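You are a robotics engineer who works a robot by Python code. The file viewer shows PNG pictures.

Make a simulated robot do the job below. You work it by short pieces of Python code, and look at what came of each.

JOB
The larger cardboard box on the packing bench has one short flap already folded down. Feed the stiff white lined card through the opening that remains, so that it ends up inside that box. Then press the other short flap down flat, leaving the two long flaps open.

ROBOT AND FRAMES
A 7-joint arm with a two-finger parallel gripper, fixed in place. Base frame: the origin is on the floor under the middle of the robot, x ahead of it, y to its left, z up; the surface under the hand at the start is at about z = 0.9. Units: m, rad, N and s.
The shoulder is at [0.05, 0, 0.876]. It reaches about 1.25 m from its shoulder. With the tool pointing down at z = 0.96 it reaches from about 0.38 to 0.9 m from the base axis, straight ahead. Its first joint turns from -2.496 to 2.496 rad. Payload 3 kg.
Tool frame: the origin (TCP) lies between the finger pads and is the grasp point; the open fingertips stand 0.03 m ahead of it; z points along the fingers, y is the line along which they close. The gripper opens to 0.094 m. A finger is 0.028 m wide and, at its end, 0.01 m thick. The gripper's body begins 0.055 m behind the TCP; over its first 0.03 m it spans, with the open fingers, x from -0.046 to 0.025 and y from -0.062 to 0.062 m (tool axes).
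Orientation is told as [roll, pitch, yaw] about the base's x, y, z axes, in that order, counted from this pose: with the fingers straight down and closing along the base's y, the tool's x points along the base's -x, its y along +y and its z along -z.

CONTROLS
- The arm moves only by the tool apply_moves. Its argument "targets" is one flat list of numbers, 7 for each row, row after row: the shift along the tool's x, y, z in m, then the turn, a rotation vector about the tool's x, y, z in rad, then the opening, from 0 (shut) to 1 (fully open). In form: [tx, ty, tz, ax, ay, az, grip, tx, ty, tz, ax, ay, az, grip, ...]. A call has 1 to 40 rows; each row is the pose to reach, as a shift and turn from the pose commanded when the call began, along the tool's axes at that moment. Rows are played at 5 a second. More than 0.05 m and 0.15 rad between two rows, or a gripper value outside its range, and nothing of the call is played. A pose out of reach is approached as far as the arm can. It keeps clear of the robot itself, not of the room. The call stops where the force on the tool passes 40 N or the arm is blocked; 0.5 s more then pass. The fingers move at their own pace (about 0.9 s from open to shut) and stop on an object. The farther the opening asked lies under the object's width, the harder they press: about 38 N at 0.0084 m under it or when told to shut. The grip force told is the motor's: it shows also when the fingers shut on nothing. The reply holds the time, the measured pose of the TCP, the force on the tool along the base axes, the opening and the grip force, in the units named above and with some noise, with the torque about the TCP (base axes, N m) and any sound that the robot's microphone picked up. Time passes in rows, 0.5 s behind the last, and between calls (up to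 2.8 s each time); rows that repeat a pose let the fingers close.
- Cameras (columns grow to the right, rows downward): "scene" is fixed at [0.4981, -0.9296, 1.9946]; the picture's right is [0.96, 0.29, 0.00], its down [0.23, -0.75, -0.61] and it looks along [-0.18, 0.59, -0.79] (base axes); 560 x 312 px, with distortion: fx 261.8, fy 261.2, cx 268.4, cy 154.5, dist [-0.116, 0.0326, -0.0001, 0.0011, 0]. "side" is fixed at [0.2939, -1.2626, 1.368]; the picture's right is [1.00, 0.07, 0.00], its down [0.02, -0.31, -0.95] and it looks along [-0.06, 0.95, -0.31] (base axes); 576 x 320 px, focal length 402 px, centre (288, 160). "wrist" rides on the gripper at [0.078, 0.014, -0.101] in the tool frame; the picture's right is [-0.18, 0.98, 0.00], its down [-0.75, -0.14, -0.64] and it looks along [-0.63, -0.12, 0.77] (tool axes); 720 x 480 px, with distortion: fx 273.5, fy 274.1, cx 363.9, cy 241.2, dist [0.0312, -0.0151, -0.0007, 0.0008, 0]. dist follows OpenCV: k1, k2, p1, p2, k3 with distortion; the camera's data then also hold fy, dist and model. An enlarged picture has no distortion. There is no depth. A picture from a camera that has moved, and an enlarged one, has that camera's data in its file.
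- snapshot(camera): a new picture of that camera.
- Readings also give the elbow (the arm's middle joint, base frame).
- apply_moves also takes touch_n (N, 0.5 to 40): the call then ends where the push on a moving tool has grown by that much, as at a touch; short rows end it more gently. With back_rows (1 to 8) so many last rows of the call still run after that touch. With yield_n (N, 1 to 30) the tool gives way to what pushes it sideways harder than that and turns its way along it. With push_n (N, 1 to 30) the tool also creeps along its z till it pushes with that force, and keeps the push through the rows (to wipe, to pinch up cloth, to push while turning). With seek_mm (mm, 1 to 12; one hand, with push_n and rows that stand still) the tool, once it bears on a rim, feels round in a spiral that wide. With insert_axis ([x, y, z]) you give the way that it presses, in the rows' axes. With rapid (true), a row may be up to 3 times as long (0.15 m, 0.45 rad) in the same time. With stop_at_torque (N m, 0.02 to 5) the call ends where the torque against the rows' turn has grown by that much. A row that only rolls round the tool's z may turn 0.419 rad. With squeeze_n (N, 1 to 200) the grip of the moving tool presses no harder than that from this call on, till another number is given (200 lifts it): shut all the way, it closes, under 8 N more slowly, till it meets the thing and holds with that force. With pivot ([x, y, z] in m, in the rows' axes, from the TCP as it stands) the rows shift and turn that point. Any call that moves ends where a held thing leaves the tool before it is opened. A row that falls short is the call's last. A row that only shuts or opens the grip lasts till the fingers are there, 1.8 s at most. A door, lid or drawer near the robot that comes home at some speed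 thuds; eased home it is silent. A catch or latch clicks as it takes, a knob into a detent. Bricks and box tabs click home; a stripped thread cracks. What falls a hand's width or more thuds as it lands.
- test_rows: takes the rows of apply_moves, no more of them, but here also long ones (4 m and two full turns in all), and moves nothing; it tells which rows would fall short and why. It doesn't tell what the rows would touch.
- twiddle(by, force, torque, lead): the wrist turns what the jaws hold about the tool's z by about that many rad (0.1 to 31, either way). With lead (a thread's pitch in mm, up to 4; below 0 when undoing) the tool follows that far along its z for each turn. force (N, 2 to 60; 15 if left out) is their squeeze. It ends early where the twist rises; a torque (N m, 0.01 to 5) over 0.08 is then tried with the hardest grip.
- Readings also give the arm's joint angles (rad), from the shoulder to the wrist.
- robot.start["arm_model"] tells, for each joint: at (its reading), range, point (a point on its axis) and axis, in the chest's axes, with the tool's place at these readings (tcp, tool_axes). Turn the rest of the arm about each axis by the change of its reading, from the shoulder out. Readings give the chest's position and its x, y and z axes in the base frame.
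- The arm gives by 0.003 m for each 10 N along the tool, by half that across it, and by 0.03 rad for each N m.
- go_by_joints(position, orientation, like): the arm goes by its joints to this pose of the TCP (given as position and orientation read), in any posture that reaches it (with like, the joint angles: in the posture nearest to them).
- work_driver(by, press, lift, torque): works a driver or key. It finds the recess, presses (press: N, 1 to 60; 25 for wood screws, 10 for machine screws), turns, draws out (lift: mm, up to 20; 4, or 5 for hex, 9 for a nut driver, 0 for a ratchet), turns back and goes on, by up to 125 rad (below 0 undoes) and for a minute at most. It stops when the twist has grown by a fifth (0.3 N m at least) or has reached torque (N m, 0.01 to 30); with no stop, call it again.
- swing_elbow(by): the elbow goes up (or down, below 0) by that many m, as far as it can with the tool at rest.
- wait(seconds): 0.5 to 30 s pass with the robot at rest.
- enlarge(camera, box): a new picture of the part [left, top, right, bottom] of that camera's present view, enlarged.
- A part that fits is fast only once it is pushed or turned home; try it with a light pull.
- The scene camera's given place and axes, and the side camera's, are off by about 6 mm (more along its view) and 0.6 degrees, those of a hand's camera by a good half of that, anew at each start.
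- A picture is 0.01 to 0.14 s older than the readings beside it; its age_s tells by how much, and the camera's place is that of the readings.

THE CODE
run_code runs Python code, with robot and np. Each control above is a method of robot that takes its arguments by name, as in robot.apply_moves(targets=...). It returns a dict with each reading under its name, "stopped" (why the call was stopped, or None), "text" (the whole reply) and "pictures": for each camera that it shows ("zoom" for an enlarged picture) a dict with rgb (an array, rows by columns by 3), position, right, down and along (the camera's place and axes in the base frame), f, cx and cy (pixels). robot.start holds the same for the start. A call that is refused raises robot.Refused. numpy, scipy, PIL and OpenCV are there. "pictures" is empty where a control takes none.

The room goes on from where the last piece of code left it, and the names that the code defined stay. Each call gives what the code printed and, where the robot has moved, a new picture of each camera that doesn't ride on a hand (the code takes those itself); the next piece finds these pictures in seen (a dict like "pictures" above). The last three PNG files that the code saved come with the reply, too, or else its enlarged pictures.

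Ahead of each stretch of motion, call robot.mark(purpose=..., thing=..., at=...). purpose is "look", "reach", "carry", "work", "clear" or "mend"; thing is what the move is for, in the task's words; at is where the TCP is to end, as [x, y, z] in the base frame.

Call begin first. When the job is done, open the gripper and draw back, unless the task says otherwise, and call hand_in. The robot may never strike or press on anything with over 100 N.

Request:
begin()

```text
The code runs in /workdir/runs/start0.
t: 0.0
position: [0.3761, 0.4559, 1.2703]
orientation: [-0.001, 0.001, -0.002]
wrist_force: [0.1, 0.8, -0.3]
ft_torque: [-0.03, 0.01, 0.02]
gripper_width: 0.094
grip_force: 0.0
joint angles: [-0.937, 0.119, -0.007, 0.232, 0.016, 0.62, 0.948]
elbow: [0.2164, 0.236, 1.5176]
chest position: [0.0004, -0.0001, 0.9597]
chest axes: [[1.0, -0.0004, 0.0], [0.0004, 1.0, -0.0001], [0.0, 0.0001, 1.0]]
at 0 s; pictures: scene, side
```

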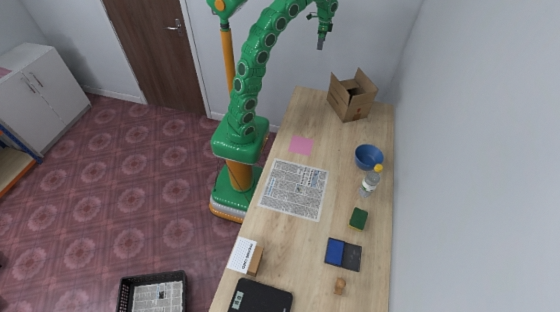

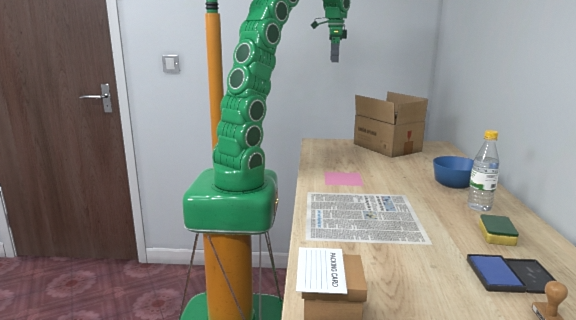

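```python
from PIL import Image
import json
print({k:(v if k not in('pictures','text') else None) for k,v in robot.start.items()})
for k,p in robot.start['pictures'].items():
    print(k,{a:b for a,b in p.items() if a!='rgb'})
def save(p,name,scale=1):
    im=Image.fromarray(np.asarray(p['rgb']).astype(np.uint8))
    if scale!=1: im=im.resize((int(im.width*scale),int(im.height*scale)),Image.LANCZOS)
    im.save(name)
z1=robot.enlarge(camera='scene',box=[310,55,400,135])['pictures']['zoom']
z2=robot.enlarge(camera='side',box=[335,75,450,170])['pictures']['zoom']
w0=robot.snapshot(camera='wrist')['pictures']['wrist']
save(z1,'z1.png');save(z2,'z2.png');save(w0,'w0.png')
for p in (z1,z2,w0): print(p['rgb'].shape,{a:b for a,b in p.items() if a!='rgb'})
```

```text
{'stopped': None, 'text': None, 't': 0.0, 'position': [0.3761, 0.4559, 1.2703], 'orientation': [-0.001, 0.001, -0.002], 'wrist_force': [0.1, 0.8, -0.3], 'ft_torque': [-0.03, 0.01, 0.02], 'gripper_width': 0.094, 'grip_force': 0.0, 'joint angles': [-0.937, 0.119, -0.007, 0.232, 0.016, 0.62, 0.948], 'elbow': [0.2164, 0.236, 1.5176], 'chest position': [0.0004, -0.0001, 0.9597], 'chest axes': [[1.0, -0.0004, 0.0], [0.0004, 1.0, -0.0001], [0.0, 0.0001, 1.0]], 'pictures': None, 'arm_model': {'at': [-0.93707, 0.11868, -0.00768, 0.23213, 0.01518, 0.61889, 0.94736], 'range': [[-2.46091, 2.46091], [-0.41888, 0.64577], [-0.62832, 0.62832], [-0.29671, 0.64577], [-2.86234, 2.86234], [-0.68068, 0.68068], [-3.00197, 3.00197]], 'point': [[0.05, -0.0001, -0.0848], [0.0671, 0.0232, 0.161], [0.1004, 0.0696, 0.3144], [0.2179, 0.2374, 0.5554], [0.2638, 0.3011, 0.5785], [0.3754, 0.4562, 0.5047], [0.3754, 0.4562, 0.4447]], 'axis': [[0.0, 0.0001, -1.0], [-2.4176, 1.7763, 0.0], [1.1099, 1.5106, -0.6974], [-3.2358, 2.3508, -0.0579], [0.5605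, 0.7785, 0.2823], [-2.4347, 1.7528, 0.0003], [0.0, 0.0002, -1.0]], 'slides': [False, False, False, False, False, False, False], 'tcp': [0.3754, 0.4562, 0.3097], 'tool_axes': [[-1.0, 0.0005, 0.0], [0.0005, 1.0, 0.0002], [0.0, 0.0002, -1.0]]}}
scene {'position': array([ 0.4981, -0.9296,  1.9946]), 'right': array([0.9567, 0.291 , 0.    ]), 'down': array([ 0.2295, -0.7547, -0.6147]), 'along': array([-0.1788,  0.5881, -0.7888]), 'f': 261.8, 'cx': 268.4, 'cy': 154.5, 'fy': 261.2, 'dist': array([-1.16e-01,  3.26e-02, -1.00e-04,  1.10e-03,  0.00e+00]), 'model': 'radial', 'age_s': 0.098}
wrist {'position': array([0.2991, 0.47  , 1.3718]), 'right': array([1.858e-01, 9.826e-01, 1.000e-04]), 'down': array([ 0.754 , -0.1426,  0.6411]), 'along': array([ 0.6299, -0.119 , -0.7675]), 'f': 273.5, 'cx': 363.9, 'cy': 241.2, 'fy': 274.1, 'dist': array([ 0.0312, -0.0151, -0.0007,  0.0008,  0.    ]), 'model': 'radial', 'age_s': 0.037}
side {'position': array([ 0.2939, -1.2626,  1.368 ]), 'right': array([0.9978, 0.0662, 0.    ]), 'down': array([ 0.0205, -0.3094, -0.9507]), 'along': array([-0.0629,  0.9486, -0.3101]), 'f': 402.5, 'cx': 288.0, 'cy': 160.0, 'age_s': 0.086}
(312, 560, 3) {'position': array([ 0.4981, -0.9296,  1.9946]), 'right': array([0.9567, 0.291 , 0.    ]), 'down': array([ 0.2295, -0.7547, -0.6147]), 'along': array([-0.1788,  0.5881, -0.7888]), 'f': 964.7, 'cx': -50.1, 'cy': 383.9, 'age_s': 0.098}
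(320, 576, 3) {'position': array([ 0.2939, -1.2626,  1.368 ]), 'right': array([0.9978, 0.0662, 0.    ]), 'down': array([ 0.0205, -0.3094, -0.9507]), 'along': array([-0.0629,  0.9486, -0.3101]), 'f': 1355.7, 'cx': -64.0, 'cy': 286.3, 'age_s': 0.086}
(480, 720, 3) {'position': array([0.2991, 0.47  , 1.3718]), 'right': array([1.858e-01, 9.826e-01, 1.000e-04]), 'down': array([ 0.754 , -0.1426,  0.6411]), 'along': array([ 0.6299, -0.119 , -0.7675]), 'f': 273.5, 'cx': 363.9, 'cy': 241.2, 'fy': 274.1, 'dist': array([ 0.0312, -0.0151, -0.0007,  0.0008,  0.    ]), 'model': 'radial', 'age_s': 0.037}
at 0 s; pictures: z1.png, z2.png, w0.png
```

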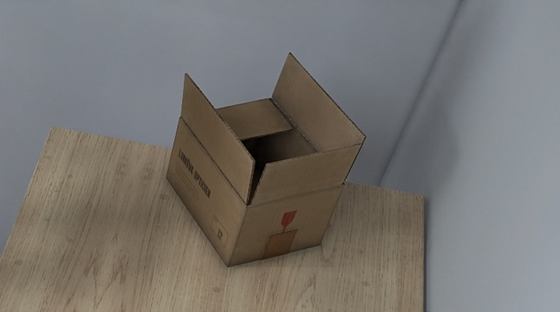

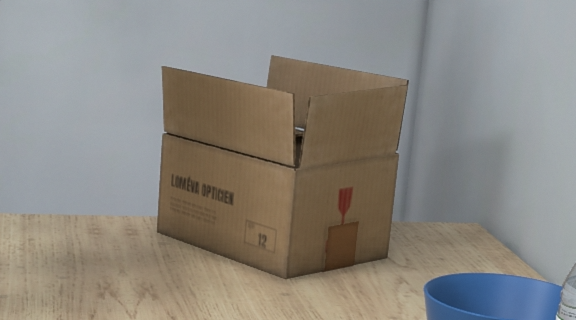

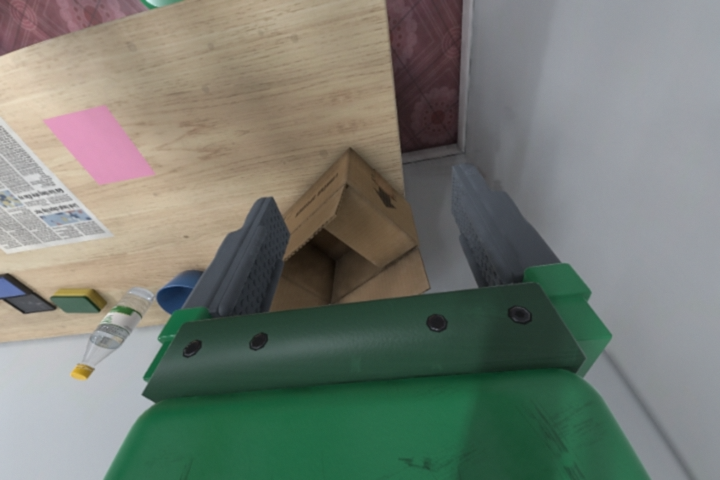

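```python
z3=robot.enlarge(camera='scene',box=[210,225,285,285])['pictures']['zoom']
z4=robot.enlarge(camera='side',box=[275,235,395,320])['pictures']['zoom']
z5=robot.enlarge(camera='wrist',box=[260,135,450,315])['pictures']['zoom']
save(z3,'z3.png',2);save(z4,'z4.png',2);save(z5,'z5.png',2)
for p in (z3,z4,z5): print(p['rgb'].shape,{a:b for a,b in p.items() if a!='rgb'})
```

```text
(312, 560, 3) {'position': array([ 0.4981, -0.9296,  1.9946]), 'right': array([0.9567, 0.291 , 0.    ]), 'down': array([ 0.2295, -0.7547, -0.6147]), 'along': array([-0.1788,  0.5881, -0.7888]), 'f': 1271.9, 'cx': 385.7, 'cy': -346.5, 'age_s': 0.098}
(320, 576, 3) {'position': array([ 0.2939, -1.2626,  1.368 ]), 'right': array([0.9978, 0.0662, 0.    ]), 'down': array([ 0.0205, -0.3094, -0.9507]), 'along': array([-0.0629,  0.9486, -0.3101]), 'f': 1515.2, 'cx': 111.1, 'cy': -282.4, 'age_s': 0.086}
(482, 720, 3) {'position': array([0.2991, 0.47  , 1.3718]), 'right': array([1.858e-01, 9.826e-01, 1.000e-04]), 'down': array([ 0.754 , -0.1426,  0.6411]), 'along': array([ 0.6299, -0.119 , -0.7675]), 'f': 737.0, 'cx': 383.8, 'cy': 284.0, 'age_s': 0.037}
at 0 s; pictures: z3.png, z4.png, z5.png
```

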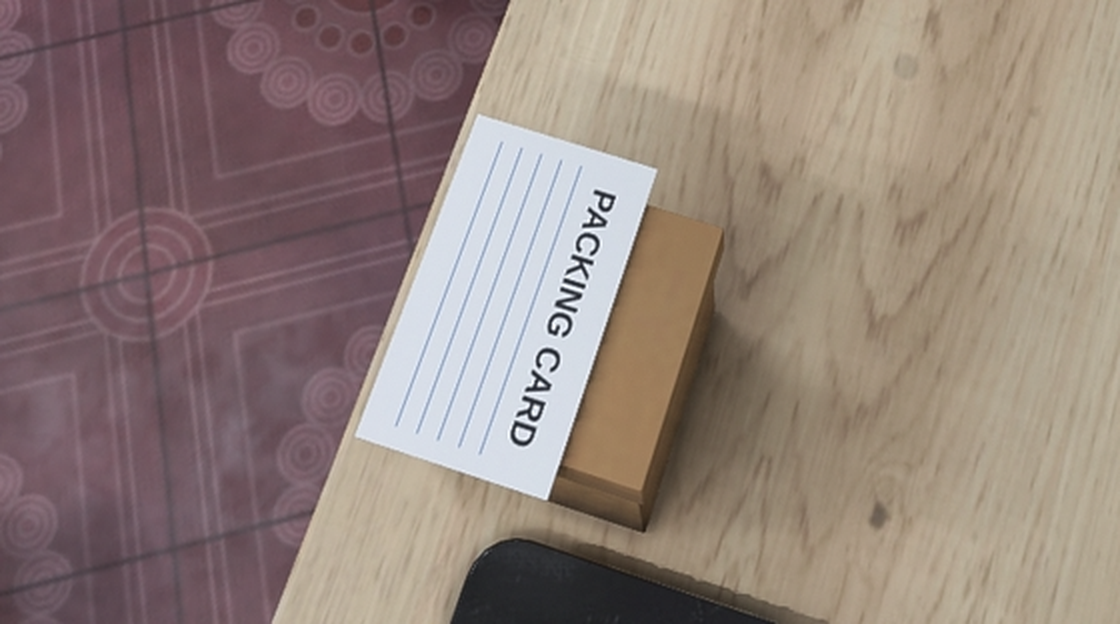

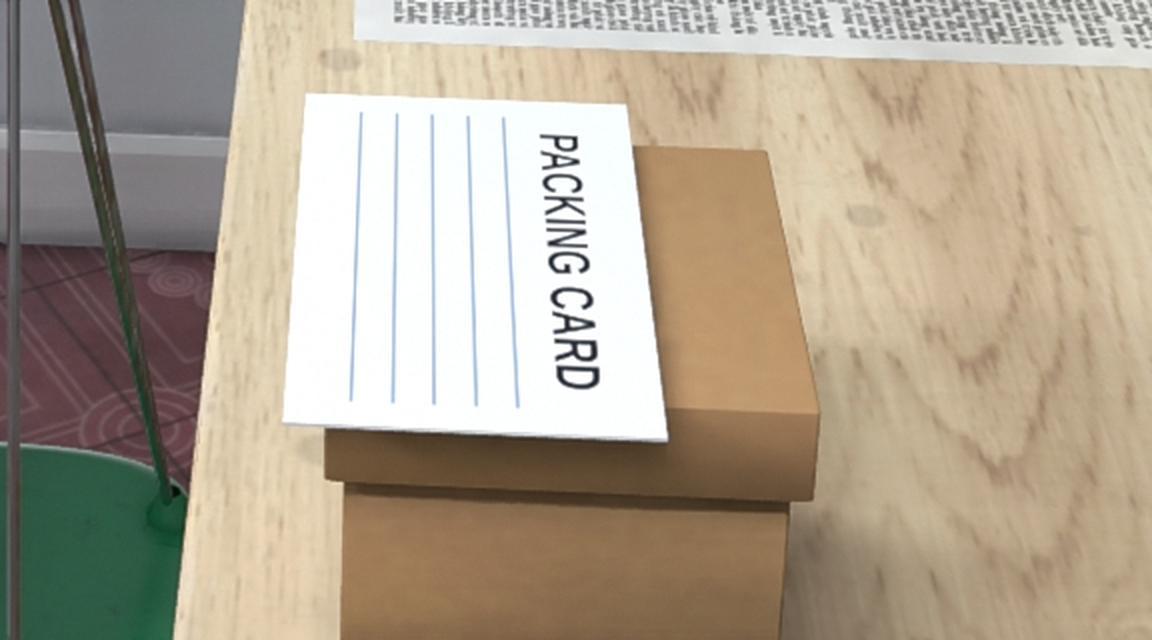

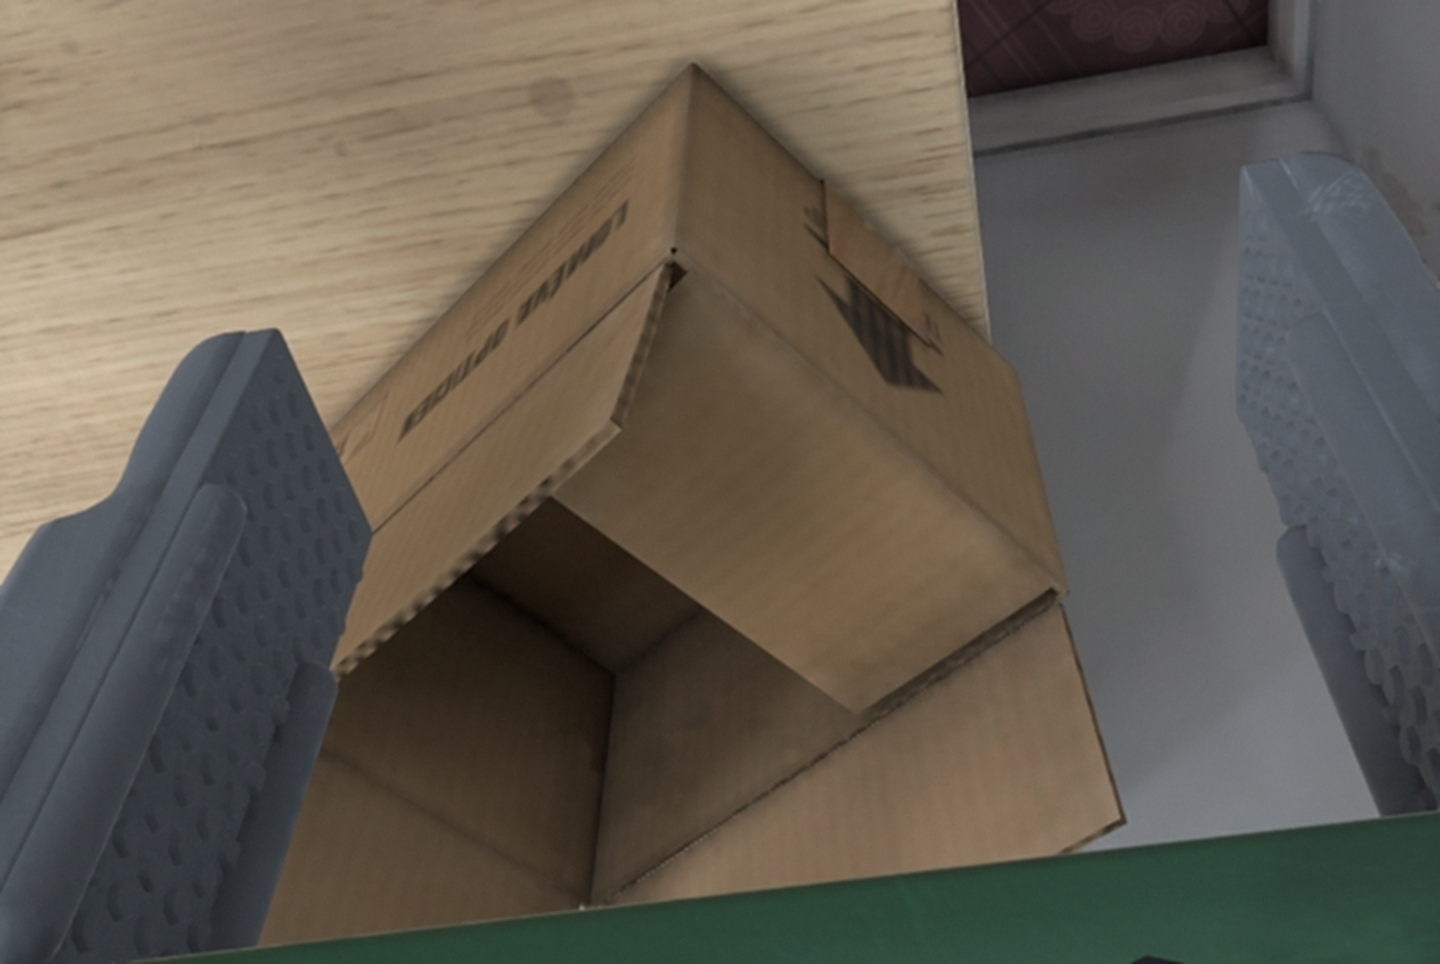

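```python
import cv2
from scipy.spatial.transform import Rotation as Rot
np.set_printoptions(precision=4,suppress=True,linewidth=160)
def ray(p,u,v):
    fx=p['f'];fy=p.get('fy',fx)
    x=(u-p['cx'])/fx;y=(v-p['cy'])/fy
    if 'dist' in p:
        K=np.array([[fx,0,p['cx']],[0,fy,p['cy']],[0,0,1]])
        x,y=cv2.undistortPoints(np.array([[[u,v]]],float),K,np.array(p['dist'])).ravel()
    d=np.array(p['right'])*x+np.array(p['down'])*y+np.array(p['along'])
    return np.array(p['position']),d/np.linalg.norm(d)
def proj(p,X):
    X=np.atleast_2d(X)-np.array(p['position'])
    c=np.stack([X@p['right'],X@p['down'],X@p['along']],1)
    fx=p['f'];fy=p.get('fy',fx)
    K=np.array([[fx,0,p['cx']],[0,fy,p['cy']],[0,0,1]])
    uv,_=cv2.projectPoints(c,np.zeros(3),np.zeros(3),K,np.array(p.get('dist',np.zeros(5)),float))
    return uv.reshape(-1,2)
def tri(*obs):
    A=np.zeros((3,3));b=np.zeros(3);rs=[]
    for p,u,v in obs:
        o,d=ray(p,u,v);M=np.eye(3)-np.outer(d,d);A+=M;b+=M@o;rs.append((o,M))
    X=np.linalg.solve(A,b)
    return X,[round(float(np.linalg.norm(M@(X-o))),4) for o,M in rs]
def onz(p,u,v,z):
    o,d=ray(p,u,v);return o+d*(z-o[2])/d[2]
h=lambda u,v:(u/2-.25,v/2-.25)
C=[]
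for a,b in zip([(478,114),(657,169),(549,500),(356,436)],[(306,94),(625,104),(667,440),(283,422)]):
    X,r=tri((z3,*h(*a)),(z4,*h(*b)));C.append(X);print('card',X,r)
C=np.array(C)
print([np.linalg.norm(C[i]-C[(i+1)%4]) for i in range(4)])
for a,b in zip([(723,231),(642,491)],[(767,151),(820,412)]):
    print('sbox',tri((z3,*h(*a)),(z4,*h(*b))))
print('big')
obs={'botA(-x far)':[(z1,167,178),(z2,157,232),(z5,*h(694,63))],
'botB(near)':[(z1,227,267),(z2,287,278)],
'botC':[(z1,321,245),(z2,388,257)],
'rimA':[(z1,180,117),(z2,164,133),(z5,*h(675,248))],
'rimB':[(z1,247,206),(z2,297,168)],
'rimC':[(z1,343,184),(z2,398,152),(z5,*h(588,908))],
'rimD':[(z1,272,97),(z5,*h(1066,592))],
'L1 top A':[(z1,186,73),(z2,162,66),(z5,*h(617,427))],
'L1 top B':[(z1,255,160),(z2,294,92)],
'S top B':[(z1,266,164),(z2,310,96)],
'S top C':[(z1,361,144),(z2,407,85)],
'L2 top D':[(z1,290,52),(z2,271,55),(z5,*h(1124,822))],
'L2 top C':[(z1,366,137),(z2,409,80)],
'folded tip D':[(z1,293,128),(z5,*h(858,714))]}
B={}
for k,o in obs.items():
    X,r=tri(*o);B[k]=X;print(k,X,r)
```

```text
card [ 0.273  -0.6049  0.9826] [0.0023, 0.0023]
card [ 0.3502 -0.6052  0.9832] [0.0016, 0.0016]
card [ 0.3509 -0.7326  0.9804] [0.0012, 0.0012]
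card [ 0.2731 -0.7328  0.9808] [0.002, 0.002]
[np.float64(0.07721634535917259), np.float64(0.12746009195124197), np.float64(0.07778501080434935), np.float64(0.12790158031538076)]
sbox (array([ 0.3828, -0.6201,  0.9806]), [0.0012, 0.0012])
sbox (array([ 0.3831, -0.7195,  0.9794]), [0.0008, 0.0008])
big
botA(-x far) [0.4711 0.4158 0.9023] [0.008, 0.0075, 0.0026]
botB(near) [0.6013 0.2493 0.892 ] [0.0022, 0.0022]
botC [0.7412 0.3473 0.8902] [0.0035, 0.0035]
rimA [0.4712 0.4154 1.0293] [0.0062, 0.0053, 0.0022]
rimB [0.6018 0.2476 1.0221] [0.0023, 0.0023]
rimC [0.7317 0.322  1.0298] [0.0059, 0.0043, 0.0026]
rimD [0.6091 0.5068 1.0333] [0.0051, 0.0051]
L1 top A [0.4652 0.4083 1.1145] [0.0064, 0.0069, 0.0023]
L1 top B [0.592  0.2457 1.1078] [0.0031, 0.0031]
S top B [0.6091 0.2465 1.1036] [0.0023, 0.0023]
S top C [0.7369 0.3339 1.1025] [0.0025, 0.0025]
L2 top D [0.6133 0.5092 1.1148] [0.0073, 0.0072, 0.0026]
L2 top C [0.7423 0.3475 1.1061] [0.0025, 0.0025]
folded tip D [0.6495 0.4361 1.0325] [0.0042, 0.0042]
at 0 s; pictures: none, as the robot has not moved
```

```python
g1=robot.enlarge(camera='side',box=[280,0,390,70])['pictures']['zoom']
g2=robot.enlarge(camera='scene',box=[270,0,370,60])['pictures']['zoom']
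g3=robot.enlarge(camera='scene',box=[180,0,420,312])['pictures']['zoom']
save(g1,'g1.png',2);save(g2,'g2.png',2);save(g3,'g3.png',2)
for p in (g1,g2,g3): print(p['rgb'].shape,p['f'],p['cx'],p['cy'])
print(proj(g1,[0.3761,0.4559,1.2703])*2,proj(g1,[0.3761,0.4559,1.2403])*2)
print(proj(g2,[0.3761,0.4559,1.2703])*2,proj(g2,[0.3761,0.4559,1.2403])*2)
```

```text
(320, 576, 3) 1839.9 73.1 731.4
(312, 560, 3) 1210.8 28.4 756.5
(312, 560, 3) 242.6 258.2 154.2
[[581.4368 491.0274]] [[579.0043 559.5075]]
[[549.5001 432.1732]] [[541.356 481.232]]
at 0 s; pictures: g1.png, g2.png, g3.png
```

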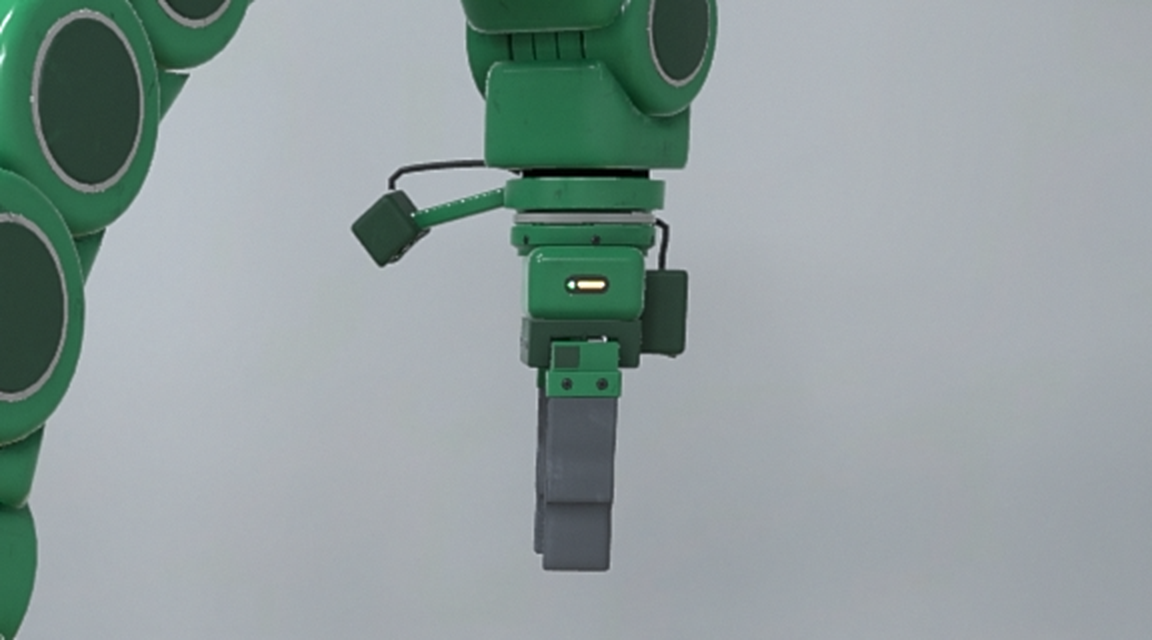

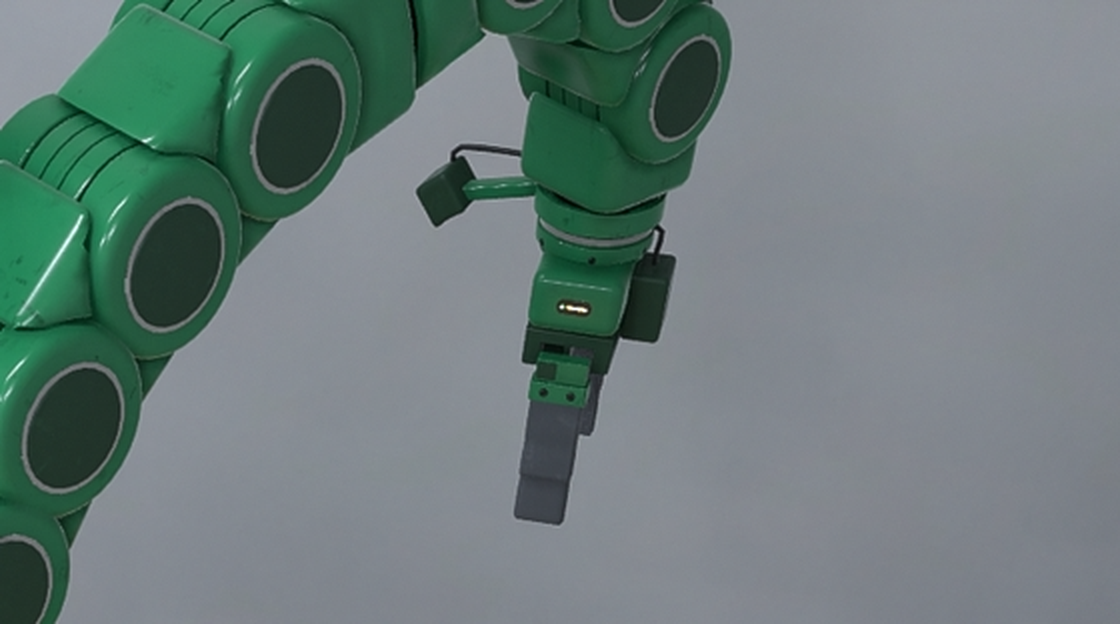

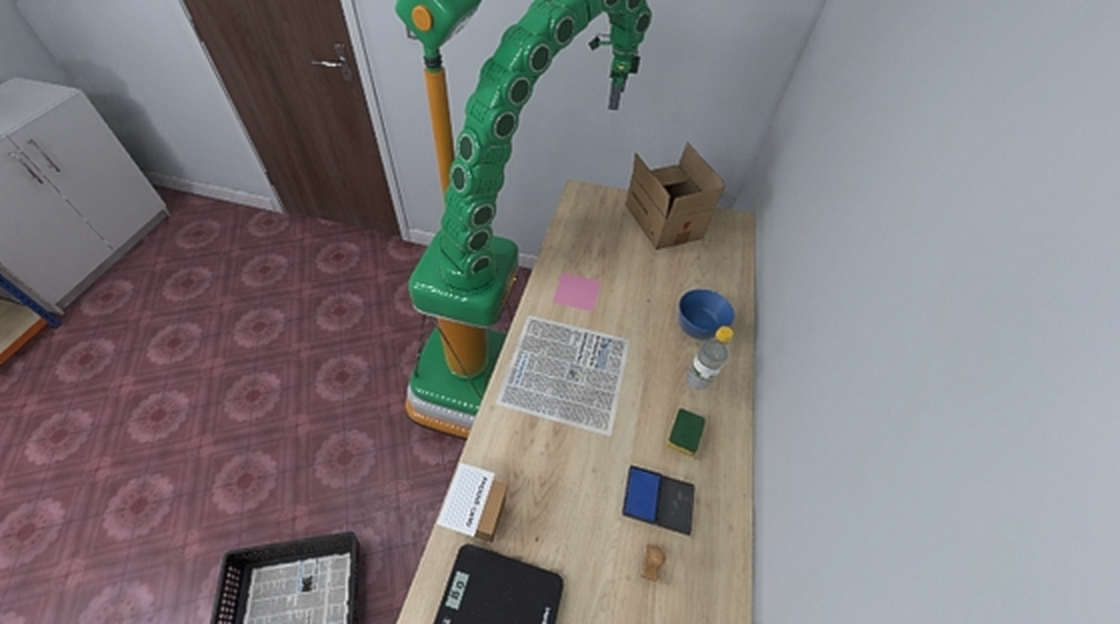

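```python
R0=np.diag([-1.,1,-1])
def R_from_rpy(o): return Rot.from_euler('xyz',o).as_matrix()@R0
def rpy_from_R(R): return Rot.from_matrix(R@R0.T).as_euler('xyz')
def mkR(z,x):
    z=np.array(z,float);z/=np.linalg.norm(z);x=np.array(x,float);x-=z*(x@z);x/=np.linalg.norm(x)
    return np.stack([x,np.cross(z,x),z],1)
cur={'p':np.array(robot.start['position']),'R':R_from_rpy(robot.start['orientation']),'g':1.0}
def row(p,R,g,c=None):
    c=c or cur
    return list(c['R'].T@(np.array(p)-c['p']))+list(Rot.from_matrix(c['R'].T@R).as_rotvec())+[g]
def test(poses):
    t=[]
    for p,R,g in poses:t+=row(p,R,g)
    try:
        r=robot.test_rows(targets=[float(x) for x in t]);return r
    except robot.Refused as e: return {'text':'REFUSED '+str(e)}
for name,p,z,x in [('A cam -x',(0.312,-0.587,0.982),(0,-1,0),(-1,0,0)),
                   ('A cam +x',(0.312,-0.587,0.982),(0,-1,0),(1,0,0)),
                   ('B cam -y',(0.251,-0.669,0.982),(1,0,0),(0,-1,0)),
                   ('B cam +y',(0.251,-0.669,0.982),(1,0,0),(0,1,0)),
                   ('C cam -x',(0.312,-0.751,0.982),(0,1,0),(-1,0,0)),
                   ('C cam +x',(0.312,-0.751,0.982),(0,1,0),(1,0,0))]:
    R=mkR(z,x);p=np.array(p)
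    r=test([((0.55,0,1.25),R0,1),(p-0.05*R[:,2]+[0,0,0.15],R,.4),(p-0.05*R[:,2],R,.4),(p,R,.4)])
    print(name,r['text']);print()
print(r.keys())
```

```text
A cam -x would fall short: row 2, 3, 4 (row 2: joint 4 at its end (1 is at the shoulder); short by 0.075 m and 0.209 rad; another posture of the arm reaches the last pose)

A cam +x would fall short: row 2, 3, 4 (row 2: the arm would meet the robot's body; short by 0.331 m and 1.728 rad; another posture of the arm reaches the last pose)

B cam -y would fall short: row 2, 3, 4 (row 2: joint 3, 7 at its end (1 is at the shoulder); short by 0.155 m and 0.454 rad; another posture of the arm reaches the last pose)

B cam +y every row is in reach

C cam -x would fall short: row 2, 3, 4 (row 2: joint 6 at its end (1 is at the shoulder); short by 0.522 m and 0.977 rad; no clear posture reaches the last pose from here)

C cam +x would fall short: row 2, 3, 4 (row 2: joint 6 at its end (1 is at the shoulder); short by 0.718 m and 2.688 rad; no clear posture reaches the last pose from here)

dict_keys(['stopped', 'text', 'would fall short', 'pictures'])
at 0 s; pictures: scene, side
```

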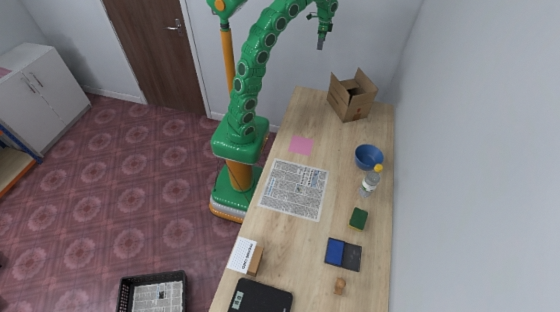

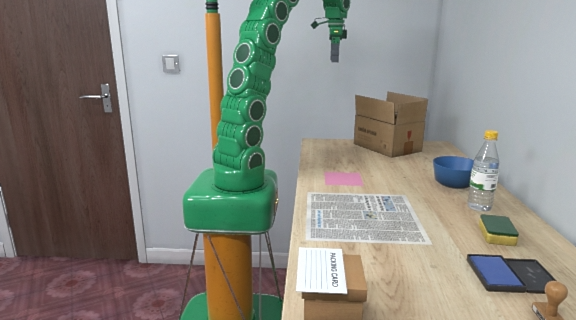

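```python
from scipy.optimize import least_squares
AM=robot.start['arm_model'];rng=np.array(AM['range'])
L=0.0818
def rot(ax,a):
    c,s=np.cos(a),np.sin(a)
    if ax=='z':return np.array([[c,-s,0],[s,c,0],[0,0,1]])
    if ax=='y':return np.array([[c,0,s],[0,1,0],[-s,0,c]])
    return np.array([[1,0,0],[0,c,-s],[0,s,c]])
def fk(q,pts=False):
    p=np.array([0.0504,-0.0001,0.9597]);R=rot('z',-q[0]);P=[p]
    for ax,a,l in [('y',q[1],L)]*3+[('x',q[2],L)]*2+[('y',q[3],L)]*4+[('z',q[4],0.069)]+[('y',q[5],L)]*2+[('y',q[5],0.06),('z',q[6],0.135)]:
        R=R@rot(ax,a);p=p+R[:,2]*l;P.append(p)
    return (p,R,np.array(P)) if pts else (p,R)
q0=np.array(AM['at'])
p,R,P=fk(q0,True);print(p,R,P-[0,0,0.9597],sep='\n')
def ik(p,R,qi,w=0.003,qref=None):
    qref=qi if qref is None else qref
    sc=np.array([1,3,2,4,1,3,1.])
    def f(q):
        a,b=fk(q)
        return np.r_[a-p,0.3*Rot.from_matrix(R.T@b).as_rotvec(),w*sc*(q-qref)]
    s=least_squares(f,np.clip(qi,rng[:,0]+1e-4,rng[:,1]-1e-4),bounds=(rng[:,0],rng[:,1]))
    e=f(s.x);return s.x,np.linalg.norm(e[:3]),np.linalg.norm(e[3:6])/0.3
rs=np.random.RandomState(0)
for name,p,z,x in [('A cam -x',(0.312,-0.587,0.982),(0,-1,0),(-1,0,0)),('A pre',(0.312,-0.55,0.982),(0,-1,0),(-1,0,0)),
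                   ('B cam +y',(0.251,-0.669,0.982),(1,0,0),(0,1,0))]:
    print(name)
    for i in range(14):
        qi=rs.uniform(rng[:,0],rng[:,1]);qi[0]=1.2;qi[1]=.2;qi[3]=.5
        q,e1,e2=ik(np.array(p),mkR(z,x),qi,w=0.0005)
        if e1<0.002 and e2<0.01: print(q,round(e1,4),round(e2,4),fk(q,True)[2][-5:,2])
```

```text
[0.3758 0.456  1.269 ]
[[-1.      0.0007  0.    ]
 [ 0.0007  1.      0.0003]
 [-0.      0.0003 -1.    ]]
[[ 0.0504 -0.0001  0.    ]
 [ 0.0561  0.0077  0.0812]
 [ 0.0675  0.0232  0.1607]
 [ 0.0844  0.0462  0.2374]
 [ 0.1008  0.0695  0.3141]
 [ 0.1167  0.0932  0.3907]
 [ 0.1425  0.1305  0.4588]
 [ 0.1771  0.1794  0.5146]
 [ 0.2184  0.2372  0.5551]
 [ 0.2642  0.3009  0.5782]
 [ 0.3029  0.3546  0.5976]
 [ 0.3481  0.4174  0.5709]
 [ 0.3758  0.4559  0.5043]
 [ 0.3758  0.4559  0.4443]
 [ 0.3758  0.456   0.3093]]
A cam -x
[ 0.8123  0.2109 -0.0718  0.6387 -2.3037  0.5061  1.6857] 0.0 0.0 [1.0903 1.0214 0.982  0.982  0.982 ]
[ 0.8114  0.2146 -0.1239  0.6371  0.8935 -0.4854 -1.3969] 0.0 0.0 [1.0861 1.0196 0.982  0.982  0.982 ]
[ 0.8188  0.2258 -0.2866  0.6338  1.0462 -0.4176 -1.2296] 0.0 0.0 [1.0704 1.0133 0.982  0.982  0.982 ]
[ 0.8299  0.2     0.095   0.6458  0.6303 -0.5678 -1.6677] 0.0 0.0 [1.0996 1.0258 0.982  0.982  0.982 ]
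[ 0.8299  0.2     0.095   0.6458  0.6302 -0.5678 -1.6678] 0.0 0.0 [1.0996 1.0258 0.982  0.982  0.982 ]
[ 0.8641  0.2437 -0.6213  0.6316 -1.8557  0.2674  2.2001] 0.0 0.0 [1.0332 0.9995 0.982  0.982  0.982 ]
[ 0.8269  0.201   0.078   0.6449  0.6537 -0.5619 -1.6444] 0.0 0.0 [1.099  1.0255 0.982  0.982  0.982 ]
[ 0.8352  0.2347 -0.434   0.6323  1.1621 -0.3529 -1.0957] 0.0 0.0 [1.0543 1.0071 0.982  0.982  0.982 ]
[ 0.8652  0.244  -0.6281  0.6316  1.2898 -0.2643 -0.936 ] 0.0 0.0 [1.0324 0.9992 0.982  0.982  0.982 ]
[ 0.8299  0.2     0.0951  0.6458  0.6301 -0.5679 -1.6679] 0.0 0.0 [1.0996 1.0258 0.982  0.982  0.982 ]
A pre
B cam +y
[ 2.1319  0.3161 -0.3894  0.3456 -1.2119 -0.6082  2.3023] 0.0 0.0 [1.0739 1.0168 0.982  0.982  0.982 ]
[ 1.6967  0.3336  0.0405  0.3706  1.3903  0.5516 -0.9171] 0.0 0.0 [1.074 1.016 0.982 0.982 0.982]
[ 2.0285  0.3219 -0.294   0.3586 -1.3352 -0.5984  2.263 ] 0.0 0.0 [1.0761 1.0175 0.982  0.982  0.982 ]
[ 1.7208  0.3332  0.0158  0.3712 -1.7214 -0.555   2.2221] 0.0 0.0 [1.0745 1.0163 0.982  0.982  0.982 ]
[ 2.1291  0.3163 -0.3869  0.346  -1.2152 -0.608   2.3011] 0.0 0.0 [1.0739 1.0168 0.982  0.982  0.982 ]
[ 2.2622  0.309  -0.4975  0.3223  2.0685  0.6131 -0.779 ] 0.0 0.0 [1.0692 1.0151 0.982  0.982  0.982 ]
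[ 2.1474  0.3152 -0.403   0.3432  1.9474  0.6092 -0.8326] 0.0 0.0 [1.0734 1.0166 0.982  0.982  0.982 ]
[ 1.7057  0.3335  0.0313  0.3708 -1.7402 -0.5528  2.2235] 0.0 0.0 [1.0742 1.0161 0.982  0.982  0.982 ]
at 0 s; pictures: none, as the robot has not moved
```

```python
def RA(yaw=0,pitch=0):
    R=mkR((0,-1,0),(-1,0,0))
    return rot('z',np.radians(yaw))@rot('x',np.radians(pitch))@R
print(RA(0,10)[:,2])
rng_true=rng.copy()
rng=rng_true.copy();rng[3,1]=0.8
for pitch in (0,5,10,20,40):
  for p in [(0.312,-0.587,0.982),(0.325,-0.587,0.982),(0.325,-0.565,0.982),(0.35,-0.56,0.982),(0.38,-0.55,0.982),(0.35,-0.55,1.05)]:
    q,e1,e2=ik(np.array(p),RA(0,pitch),np.array([0.82,0.22,-0.2,0.6,-2.1,0.46,1.8]),w=0.0005)
    print(pitch,p,q,round(e1,4))
rng=rng_true.copy()
def ony(p,u,v,y):
    o,d=ray(p,u,v);return o+d*(y-o[1])/d[1]
print(ony(z4,*h(325,478),-0.7195),ony(z4,*h(813,499),-0.7195),ony(z4,*h(820,412),-0.7195),ony(z4,*h(283,422),-0.7327),ony(z4,*h(667,440),-0.7327))
z6=robot.enlarge(camera='side',box=[290,266,386,319])['pictures']['zoom'];save(z6,'z6.png',2)
```

```text
[ 0.     -0.9848 -0.1736]
0 (0.312, -0.587, 0.982) [ 0.8134  0.2203 -0.2042  0.6353 -2.1689  0.4525  1.8303] 0.0
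0 (0.325, -0.587, 0.982) [ 0.7993  0.2225 -0.2023  0.6272 -2.1496  0.4478  1.8024] 0.0
0 (0.325, -0.565, 0.982) [ 0.7439  0.2186 -0.195   0.6411 -2.1138  0.4541  1.8244] 0.0
0 (0.35, -0.56, 0.982) [ 0.7076  0.2223 -0.1905  0.6276 -2.0697  0.4468  1.7724] 0.0
0 (0.38, -0.55, 0.982) [ 0.6582  0.2267 -0.1835  0.6125 -2.0123  0.4409  1.7099] 0.0
0 (0.35, -0.55, 1.05) [ 0.6912  0.1629 -0.1916  0.6344 -2.0762  0.4121  1.6622] 0.0
5 (0.312, -0.587, 0.982) [ 0.8274  0.2005 -0.1929  0.634  -2.2218  0.4153  1.7857] 0.0
5 (0.325, -0.587, 0.982) [ 0.8124  0.2033 -0.1909  0.626  -2.1983  0.4107  1.7579] 0.0
5 (0.325, -0.565, 0.982) [ 0.7584  0.1984 -0.1844  0.6402 -2.1651  0.4176  1.7775] 0.0
5 (0.35, -0.56, 0.982) [ 0.7205  0.2028 -0.1796  0.6268 -2.1137  0.4109  1.7255] 0.0
5 (0.38, -0.55, 0.982) [ 0.6694  0.2081 -0.1722  0.6118 -2.048   0.4058  1.6621] 0.0
5 (0.35, -0.55, 1.05) [ 0.7069  0.1451 -0.1794  0.6301 -2.103   0.3748  1.602 ] 0.0
10 (0.312, -0.587, 0.982) [ 0.8456  0.1825 -0.1802  0.6302 -2.2663  0.3765  1.7351] 0.0
10 (0.325, -0.587, 0.982) [ 0.8296  0.1857 -0.1783  0.6222 -2.2386  0.3723  1.7072] 0.0
10 (0.325, -0.565, 0.982) [ 0.7776  0.1797 -0.1728  0.6367 -2.2078  0.3796  1.725 ] 0.0
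10 (0.35, -0.56, 0.982) [ 0.7379  0.185  -0.1679  0.6235 -2.1488  0.3737  1.6721] 0.0
10 (0.38, -0.55, 0.982) [ 0.685   0.1909 -0.1602  0.6088 -2.0745  0.3698  1.6069] 0.0
10 (0.35, -0.55, 1.05) [ 0.7264  0.1292 -0.1666  0.6234 -2.1161  0.3367  1.5335] 0.0
20 (0.312, -0.587, 0.982) [ 0.8908  0.1529 -0.1521  0.6151 -2.3165  0.2951  1.6124] 0.0
20 (0.325, -0.587, 0.982) [ 0.8729  0.1569 -0.1511  0.6075 -2.2792  0.2917  1.5829] 0.0
20 (0.325, -0.565, 0.982) [ 0.8255  0.149  -0.1476  0.6224 -2.2543  0.2996  1.5988] 0.0
20 (0.35, -0.56, 0.982) [ 0.7827  0.1554 -0.1437  0.61   -2.1784  0.2959  1.5413] 0.0
20 (0.38, -0.55, 0.982) [ 0.7262  0.1624 -0.135   0.5962 -2.0858  0.2956  1.4677] 0.0
20 (0.35, -0.55, 1.05) [ 0.7737  0.1045 -0.1406  0.6039 -2.083   0.2593  1.3581] 0.0
40 (0.312, -0.587, 0.982) [ 1.019   0.1247 -0.1824  0.5602 -2.1076  0.0971  1.2781] 0.0
40 (0.325, -0.587, 0.982) [ 0.9933  0.1293 -0.1603  0.5536 -1.9962  0.1064  1.1498] 0.0
40 (0.325, -0.565, 0.982) [ 0.9513  0.1187 -0.1551  0.5698 -2.0124  0.1151  1.189 ] 0.0
40 (0.35, -0.56, 0.982) [ 0.8823  0.1254 -0.0775  0.5601 -1.879   0.153   0.9815] 0.0
40 (0.38, -0.55, 0.982) [ 0.8018  0.1322 -0.0202  0.5492 -1.7946  0.1863  0.8608] 0.0
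40 (0.35, -0.55, 1.05) [ 0.8162  0.0823  0.0639  0.5468 -1.6806  0.2087  0.5498] 0.0
[ 0.2796 -0.7195  0.9582] [ 0.3822 -0.7195  0.9581] [ 0.3823 -0.7195  0.9796] [ 0.2712 -0.7327  0.9814] [ 0.3497 -0.7327  0.9809]
at 0 s; pictures: z6.png
```

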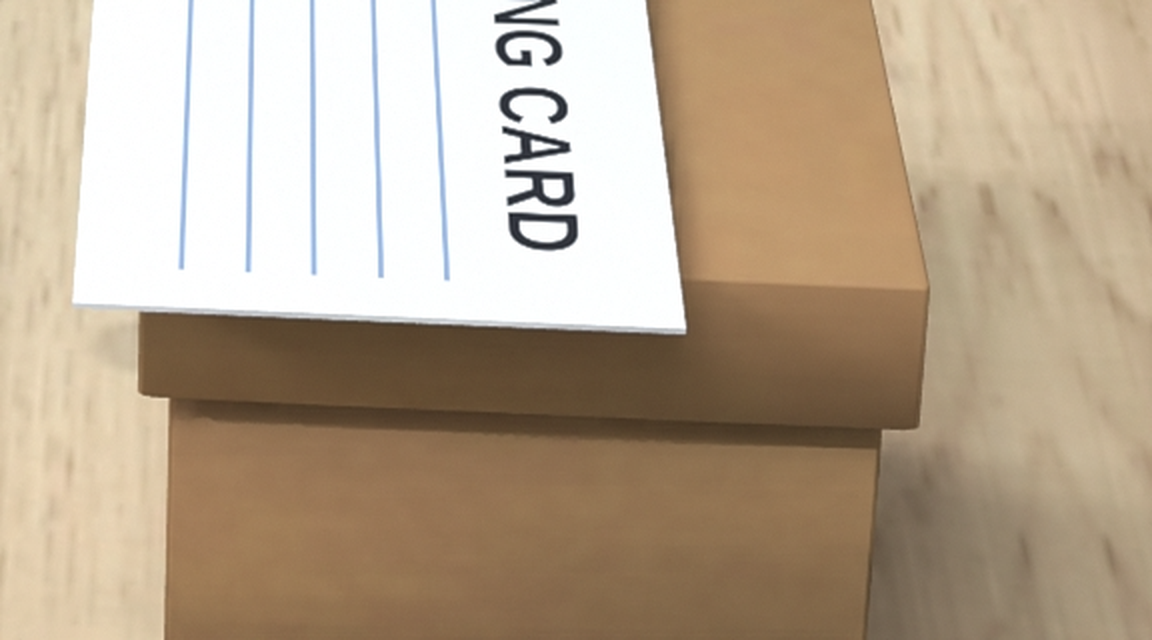

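```python
from scipy.interpolate import CubicSpline, PchipInterpolator
sc=robot.start['pictures']['scene'];sd=robot.start['pictures']['side']
print('bottle top',tri((sc,379,167),(sd,491,132)))
def smooth(s): s=np.clip(s,0,1);return s*s*(3-2*s)
def sample(fun,dp=0.045,da=0.13,ease=3,nmin=2):
    # fun(s)->(p,R,g); equal-cost steps with eased ends
    S=np.linspace(0,1,401);Q=[fun(s) for s in S]
    c=[0]
    for a,b in zip(Q[:-1],Q[1:]):
        c.append(c[-1]+max(np.linalg.norm(a[0]-b[0])/dp,Rot.from_matrix(a[1].T@b[1]).magnitude()/da,1e-9))
    c=np.array(c);n=nmin
    while True:
        i=np.arange(n);w=np.minimum(1,np.minimum((i+1)/(ease+1),(n-i)/(ease+1)))
        if w.sum()>=c[-1]:break
        n+=1
    cc=np.cumsum(w)/w.sum()*c[-1]
    return [fun(s) for s in np.interp(cc,c,S)]
def slerp(Ra,Rb,s): return Ra@Rot.from_rotvec(Rot.from_matrix(Ra.T@Rb).as_rotvec()*s).as_matrix()
def spline(P):
    P=np.array(P,float);t=np.r_[0,np.cumsum(np.linalg.norm(np.diff(P,axis=0),axis=1))];t/=t[-1]
    return CubicSpline(t,P,bc_type='natural')
pre=np.array([0.340,-0.552,0.992])
sp=spline([cur['p'],(0.53,0.18,1.27),(0.56,-0.12,1.21),(0.48,-0.38,1.09),pre])
Rs=cur['R'].copy()
f1=lambda s:(sp(s),slerp(Rs,RA(-3,0),smooth(s/0.85)),1-0.6*smooth((s-.2)/.6))
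path1=sample(f1);print(len(path1))
q=q0.copy()
for p,R,g in path1:
    q,e1,e2=ik(p,R,q,w=0.002);print(p,q,round(e1,4))
print(test(path1+[((0.325,-0.572,0.984),RA(-3,0),.4),((0.315,-0.587,0.982),RA(-3,0),.4),((0.312,-0.587,0.982),RA(0,0),.4),((0.312,-0.577,0.982),RA(0,0),.4)])['text'])
```

```text
bottle top (array([ 0.7614, -0.197 ,  1.1087]), [0.0013, 0.0013])
29
[0.3824 0.4466 1.2707] [-0.9249  0.1162 -0.0038  0.2337  0.0072  0.6201  0.9315] 0.0
[0.395  0.428  1.2715] [-0.9012  0.1107  0.0036  0.2394 -0.0101  0.6192  0.8982] 0.0
[0.4138 0.4    1.2726] [-0.8652  0.1052  0.0133  0.2443 -0.0397  0.6219  0.8484] 0.0
[0.4383 0.3623 1.2738] [-0.8168  0.1021  0.0232  0.2459 -0.0855  0.6308  0.7817] 0.0
[0.4618 0.3239 1.2746] [-0.7686  0.1025  0.0292  0.244  -0.1386  0.6432  0.7135] 0.0
[0.4839 0.2847 1.2746] [-0.7208  0.105   0.0312  0.2414 -0.1993  0.656   0.6436] 0.0
[0.504  0.2445 1.2737] [-0.6736  0.1083  0.0296  0.2405 -0.2675  0.6663  0.5732] 0.0
[0.5216 0.2031 1.2717] [-0.6268  0.1109  0.0251  0.2437 -0.3423  0.6717  0.5055] 0.0
[0.5362 0.1607 1.2683] [-0.5806  0.1118  0.0188  0.253  -0.4214  0.6702  0.4455] 0.0
[0.5474 0.1174 1.2635] [-0.5345  0.1105  0.0116  0.2688 -0.5022  0.6616  0.3984] 0.0
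[0.5556 0.0736 1.2572] [-0.4881  0.1074  0.0041  0.2903 -0.5831  0.6467  0.368 ] 0.0
[0.5609 0.0296 1.2493] [-0.4404  0.1033 -0.0036  0.3164 -0.6633  0.6268  0.3568] 0.0
[ 0.5636 -0.0143  1.24  ] [-0.3906  0.099  -0.0116  0.3456 -0.7431  0.6035  0.3658] 0.0
[ 0.5637 -0.0579  1.2289] [-0.3379  0.0954 -0.0203  0.3766 -0.8233  0.5783  0.3953] 0.0
[ 0.5616 -0.101   1.2162] [-0.2815  0.0933 -0.0302  0.4082 -0.9048  0.5525  0.4449] 0.0
[ 0.5574 -0.1434  1.2017] [-0.2213  0.0936 -0.0417  0.4393 -0.9881  0.5273  0.5143] 0.0
[ 0.551  -0.1849  1.1856] [-0.1574  0.0967 -0.0551  0.4689 -1.0735  0.504   0.6022] 0.0
[ 0.5423 -0.2255  1.1682] [-0.0902  0.1029 -0.0701  0.4964 -1.1605  0.4835  0.7062] 0.0
[ 0.5312 -0.265   1.1498] [-0.0204  0.1118 -0.0861  0.5211 -1.2486  0.4667  0.8228] 0.0
[ 0.5176 -0.3034  1.1307] [ 0.0516  0.1231 -0.1021  0.543  -1.3368  0.454   0.9472] 0.0
[ 0.5013 -0.3406  1.1113] [ 0.1257  0.1357 -0.117   0.5619 -1.4242  0.4451  1.0739] 0.0
[ 0.4821 -0.3764  1.092 ] [ 0.2019  0.1486 -0.1297  0.5784 -1.5108  0.4392  1.1974] 0.0
[ 0.4601 -0.4108  1.073 ] [ 0.2808  0.1602 -0.1395  0.5928 -1.5981  0.4347  1.3127] 0.0
[ 0.4357 -0.4437  1.0544] [ 0.3633  0.17   -0.1466  0.6052 -1.6889  0.4305  1.4164] 0.0
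[ 0.4096 -0.4755  1.0363] [ 0.4496  0.1805 -0.1538  0.6156 -1.7825  0.4298  1.5157] 0.0
[ 0.3822 -0.5065  1.0184] [ 0.5401  0.1924 -0.162   0.6235 -1.8761  0.4332  1.6089] 0.0
[ 0.3612 -0.5293  1.0052] [ 0.6109  0.2023 -0.1691  0.6273 -1.9448  0.4379  1.6724] 0.0
[ 0.3471 -0.5444  0.9964] [ 0.6596  0.2094 -0.1743  0.6287 -1.9894  0.4419  1.7109] 0.0
[ 0.34  -0.552  0.992] [ 0.6844  0.213  -0.177   0.6291 -2.0112  0.4441  1.7288] 0.0
every row is in reach
at 0 s; pictures: scene, side
```

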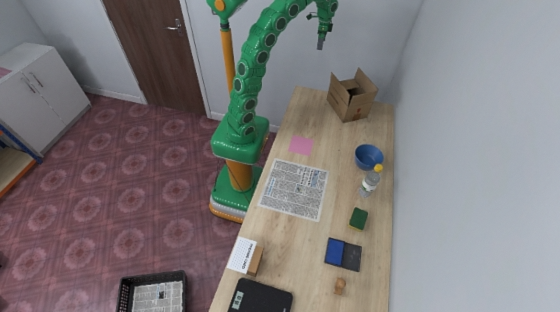

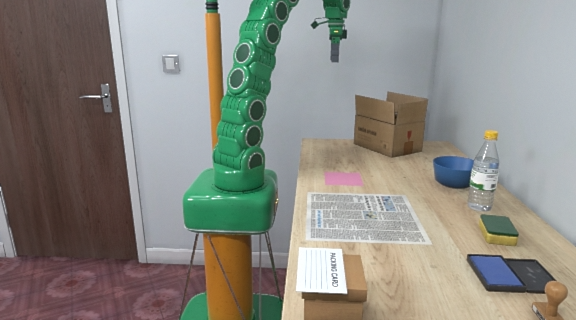

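```python
k1=robot.enlarge(camera='scene',box=[250,125,345,180])['pictures']['zoom']
k2=robot.enlarge(camera='side',box=[300,160,420,210])['pictures']['zoom']
k3=robot.enlarge(camera='wrist',box=[0,90,200,260])['pictures']['zoom']
save(k1,'k1.png',2);save(k2,'k2.png',2);save(k3,'k3.png',2)
```

```text
at 0 s; pictures: k1.png, k2.png, k3.png
```

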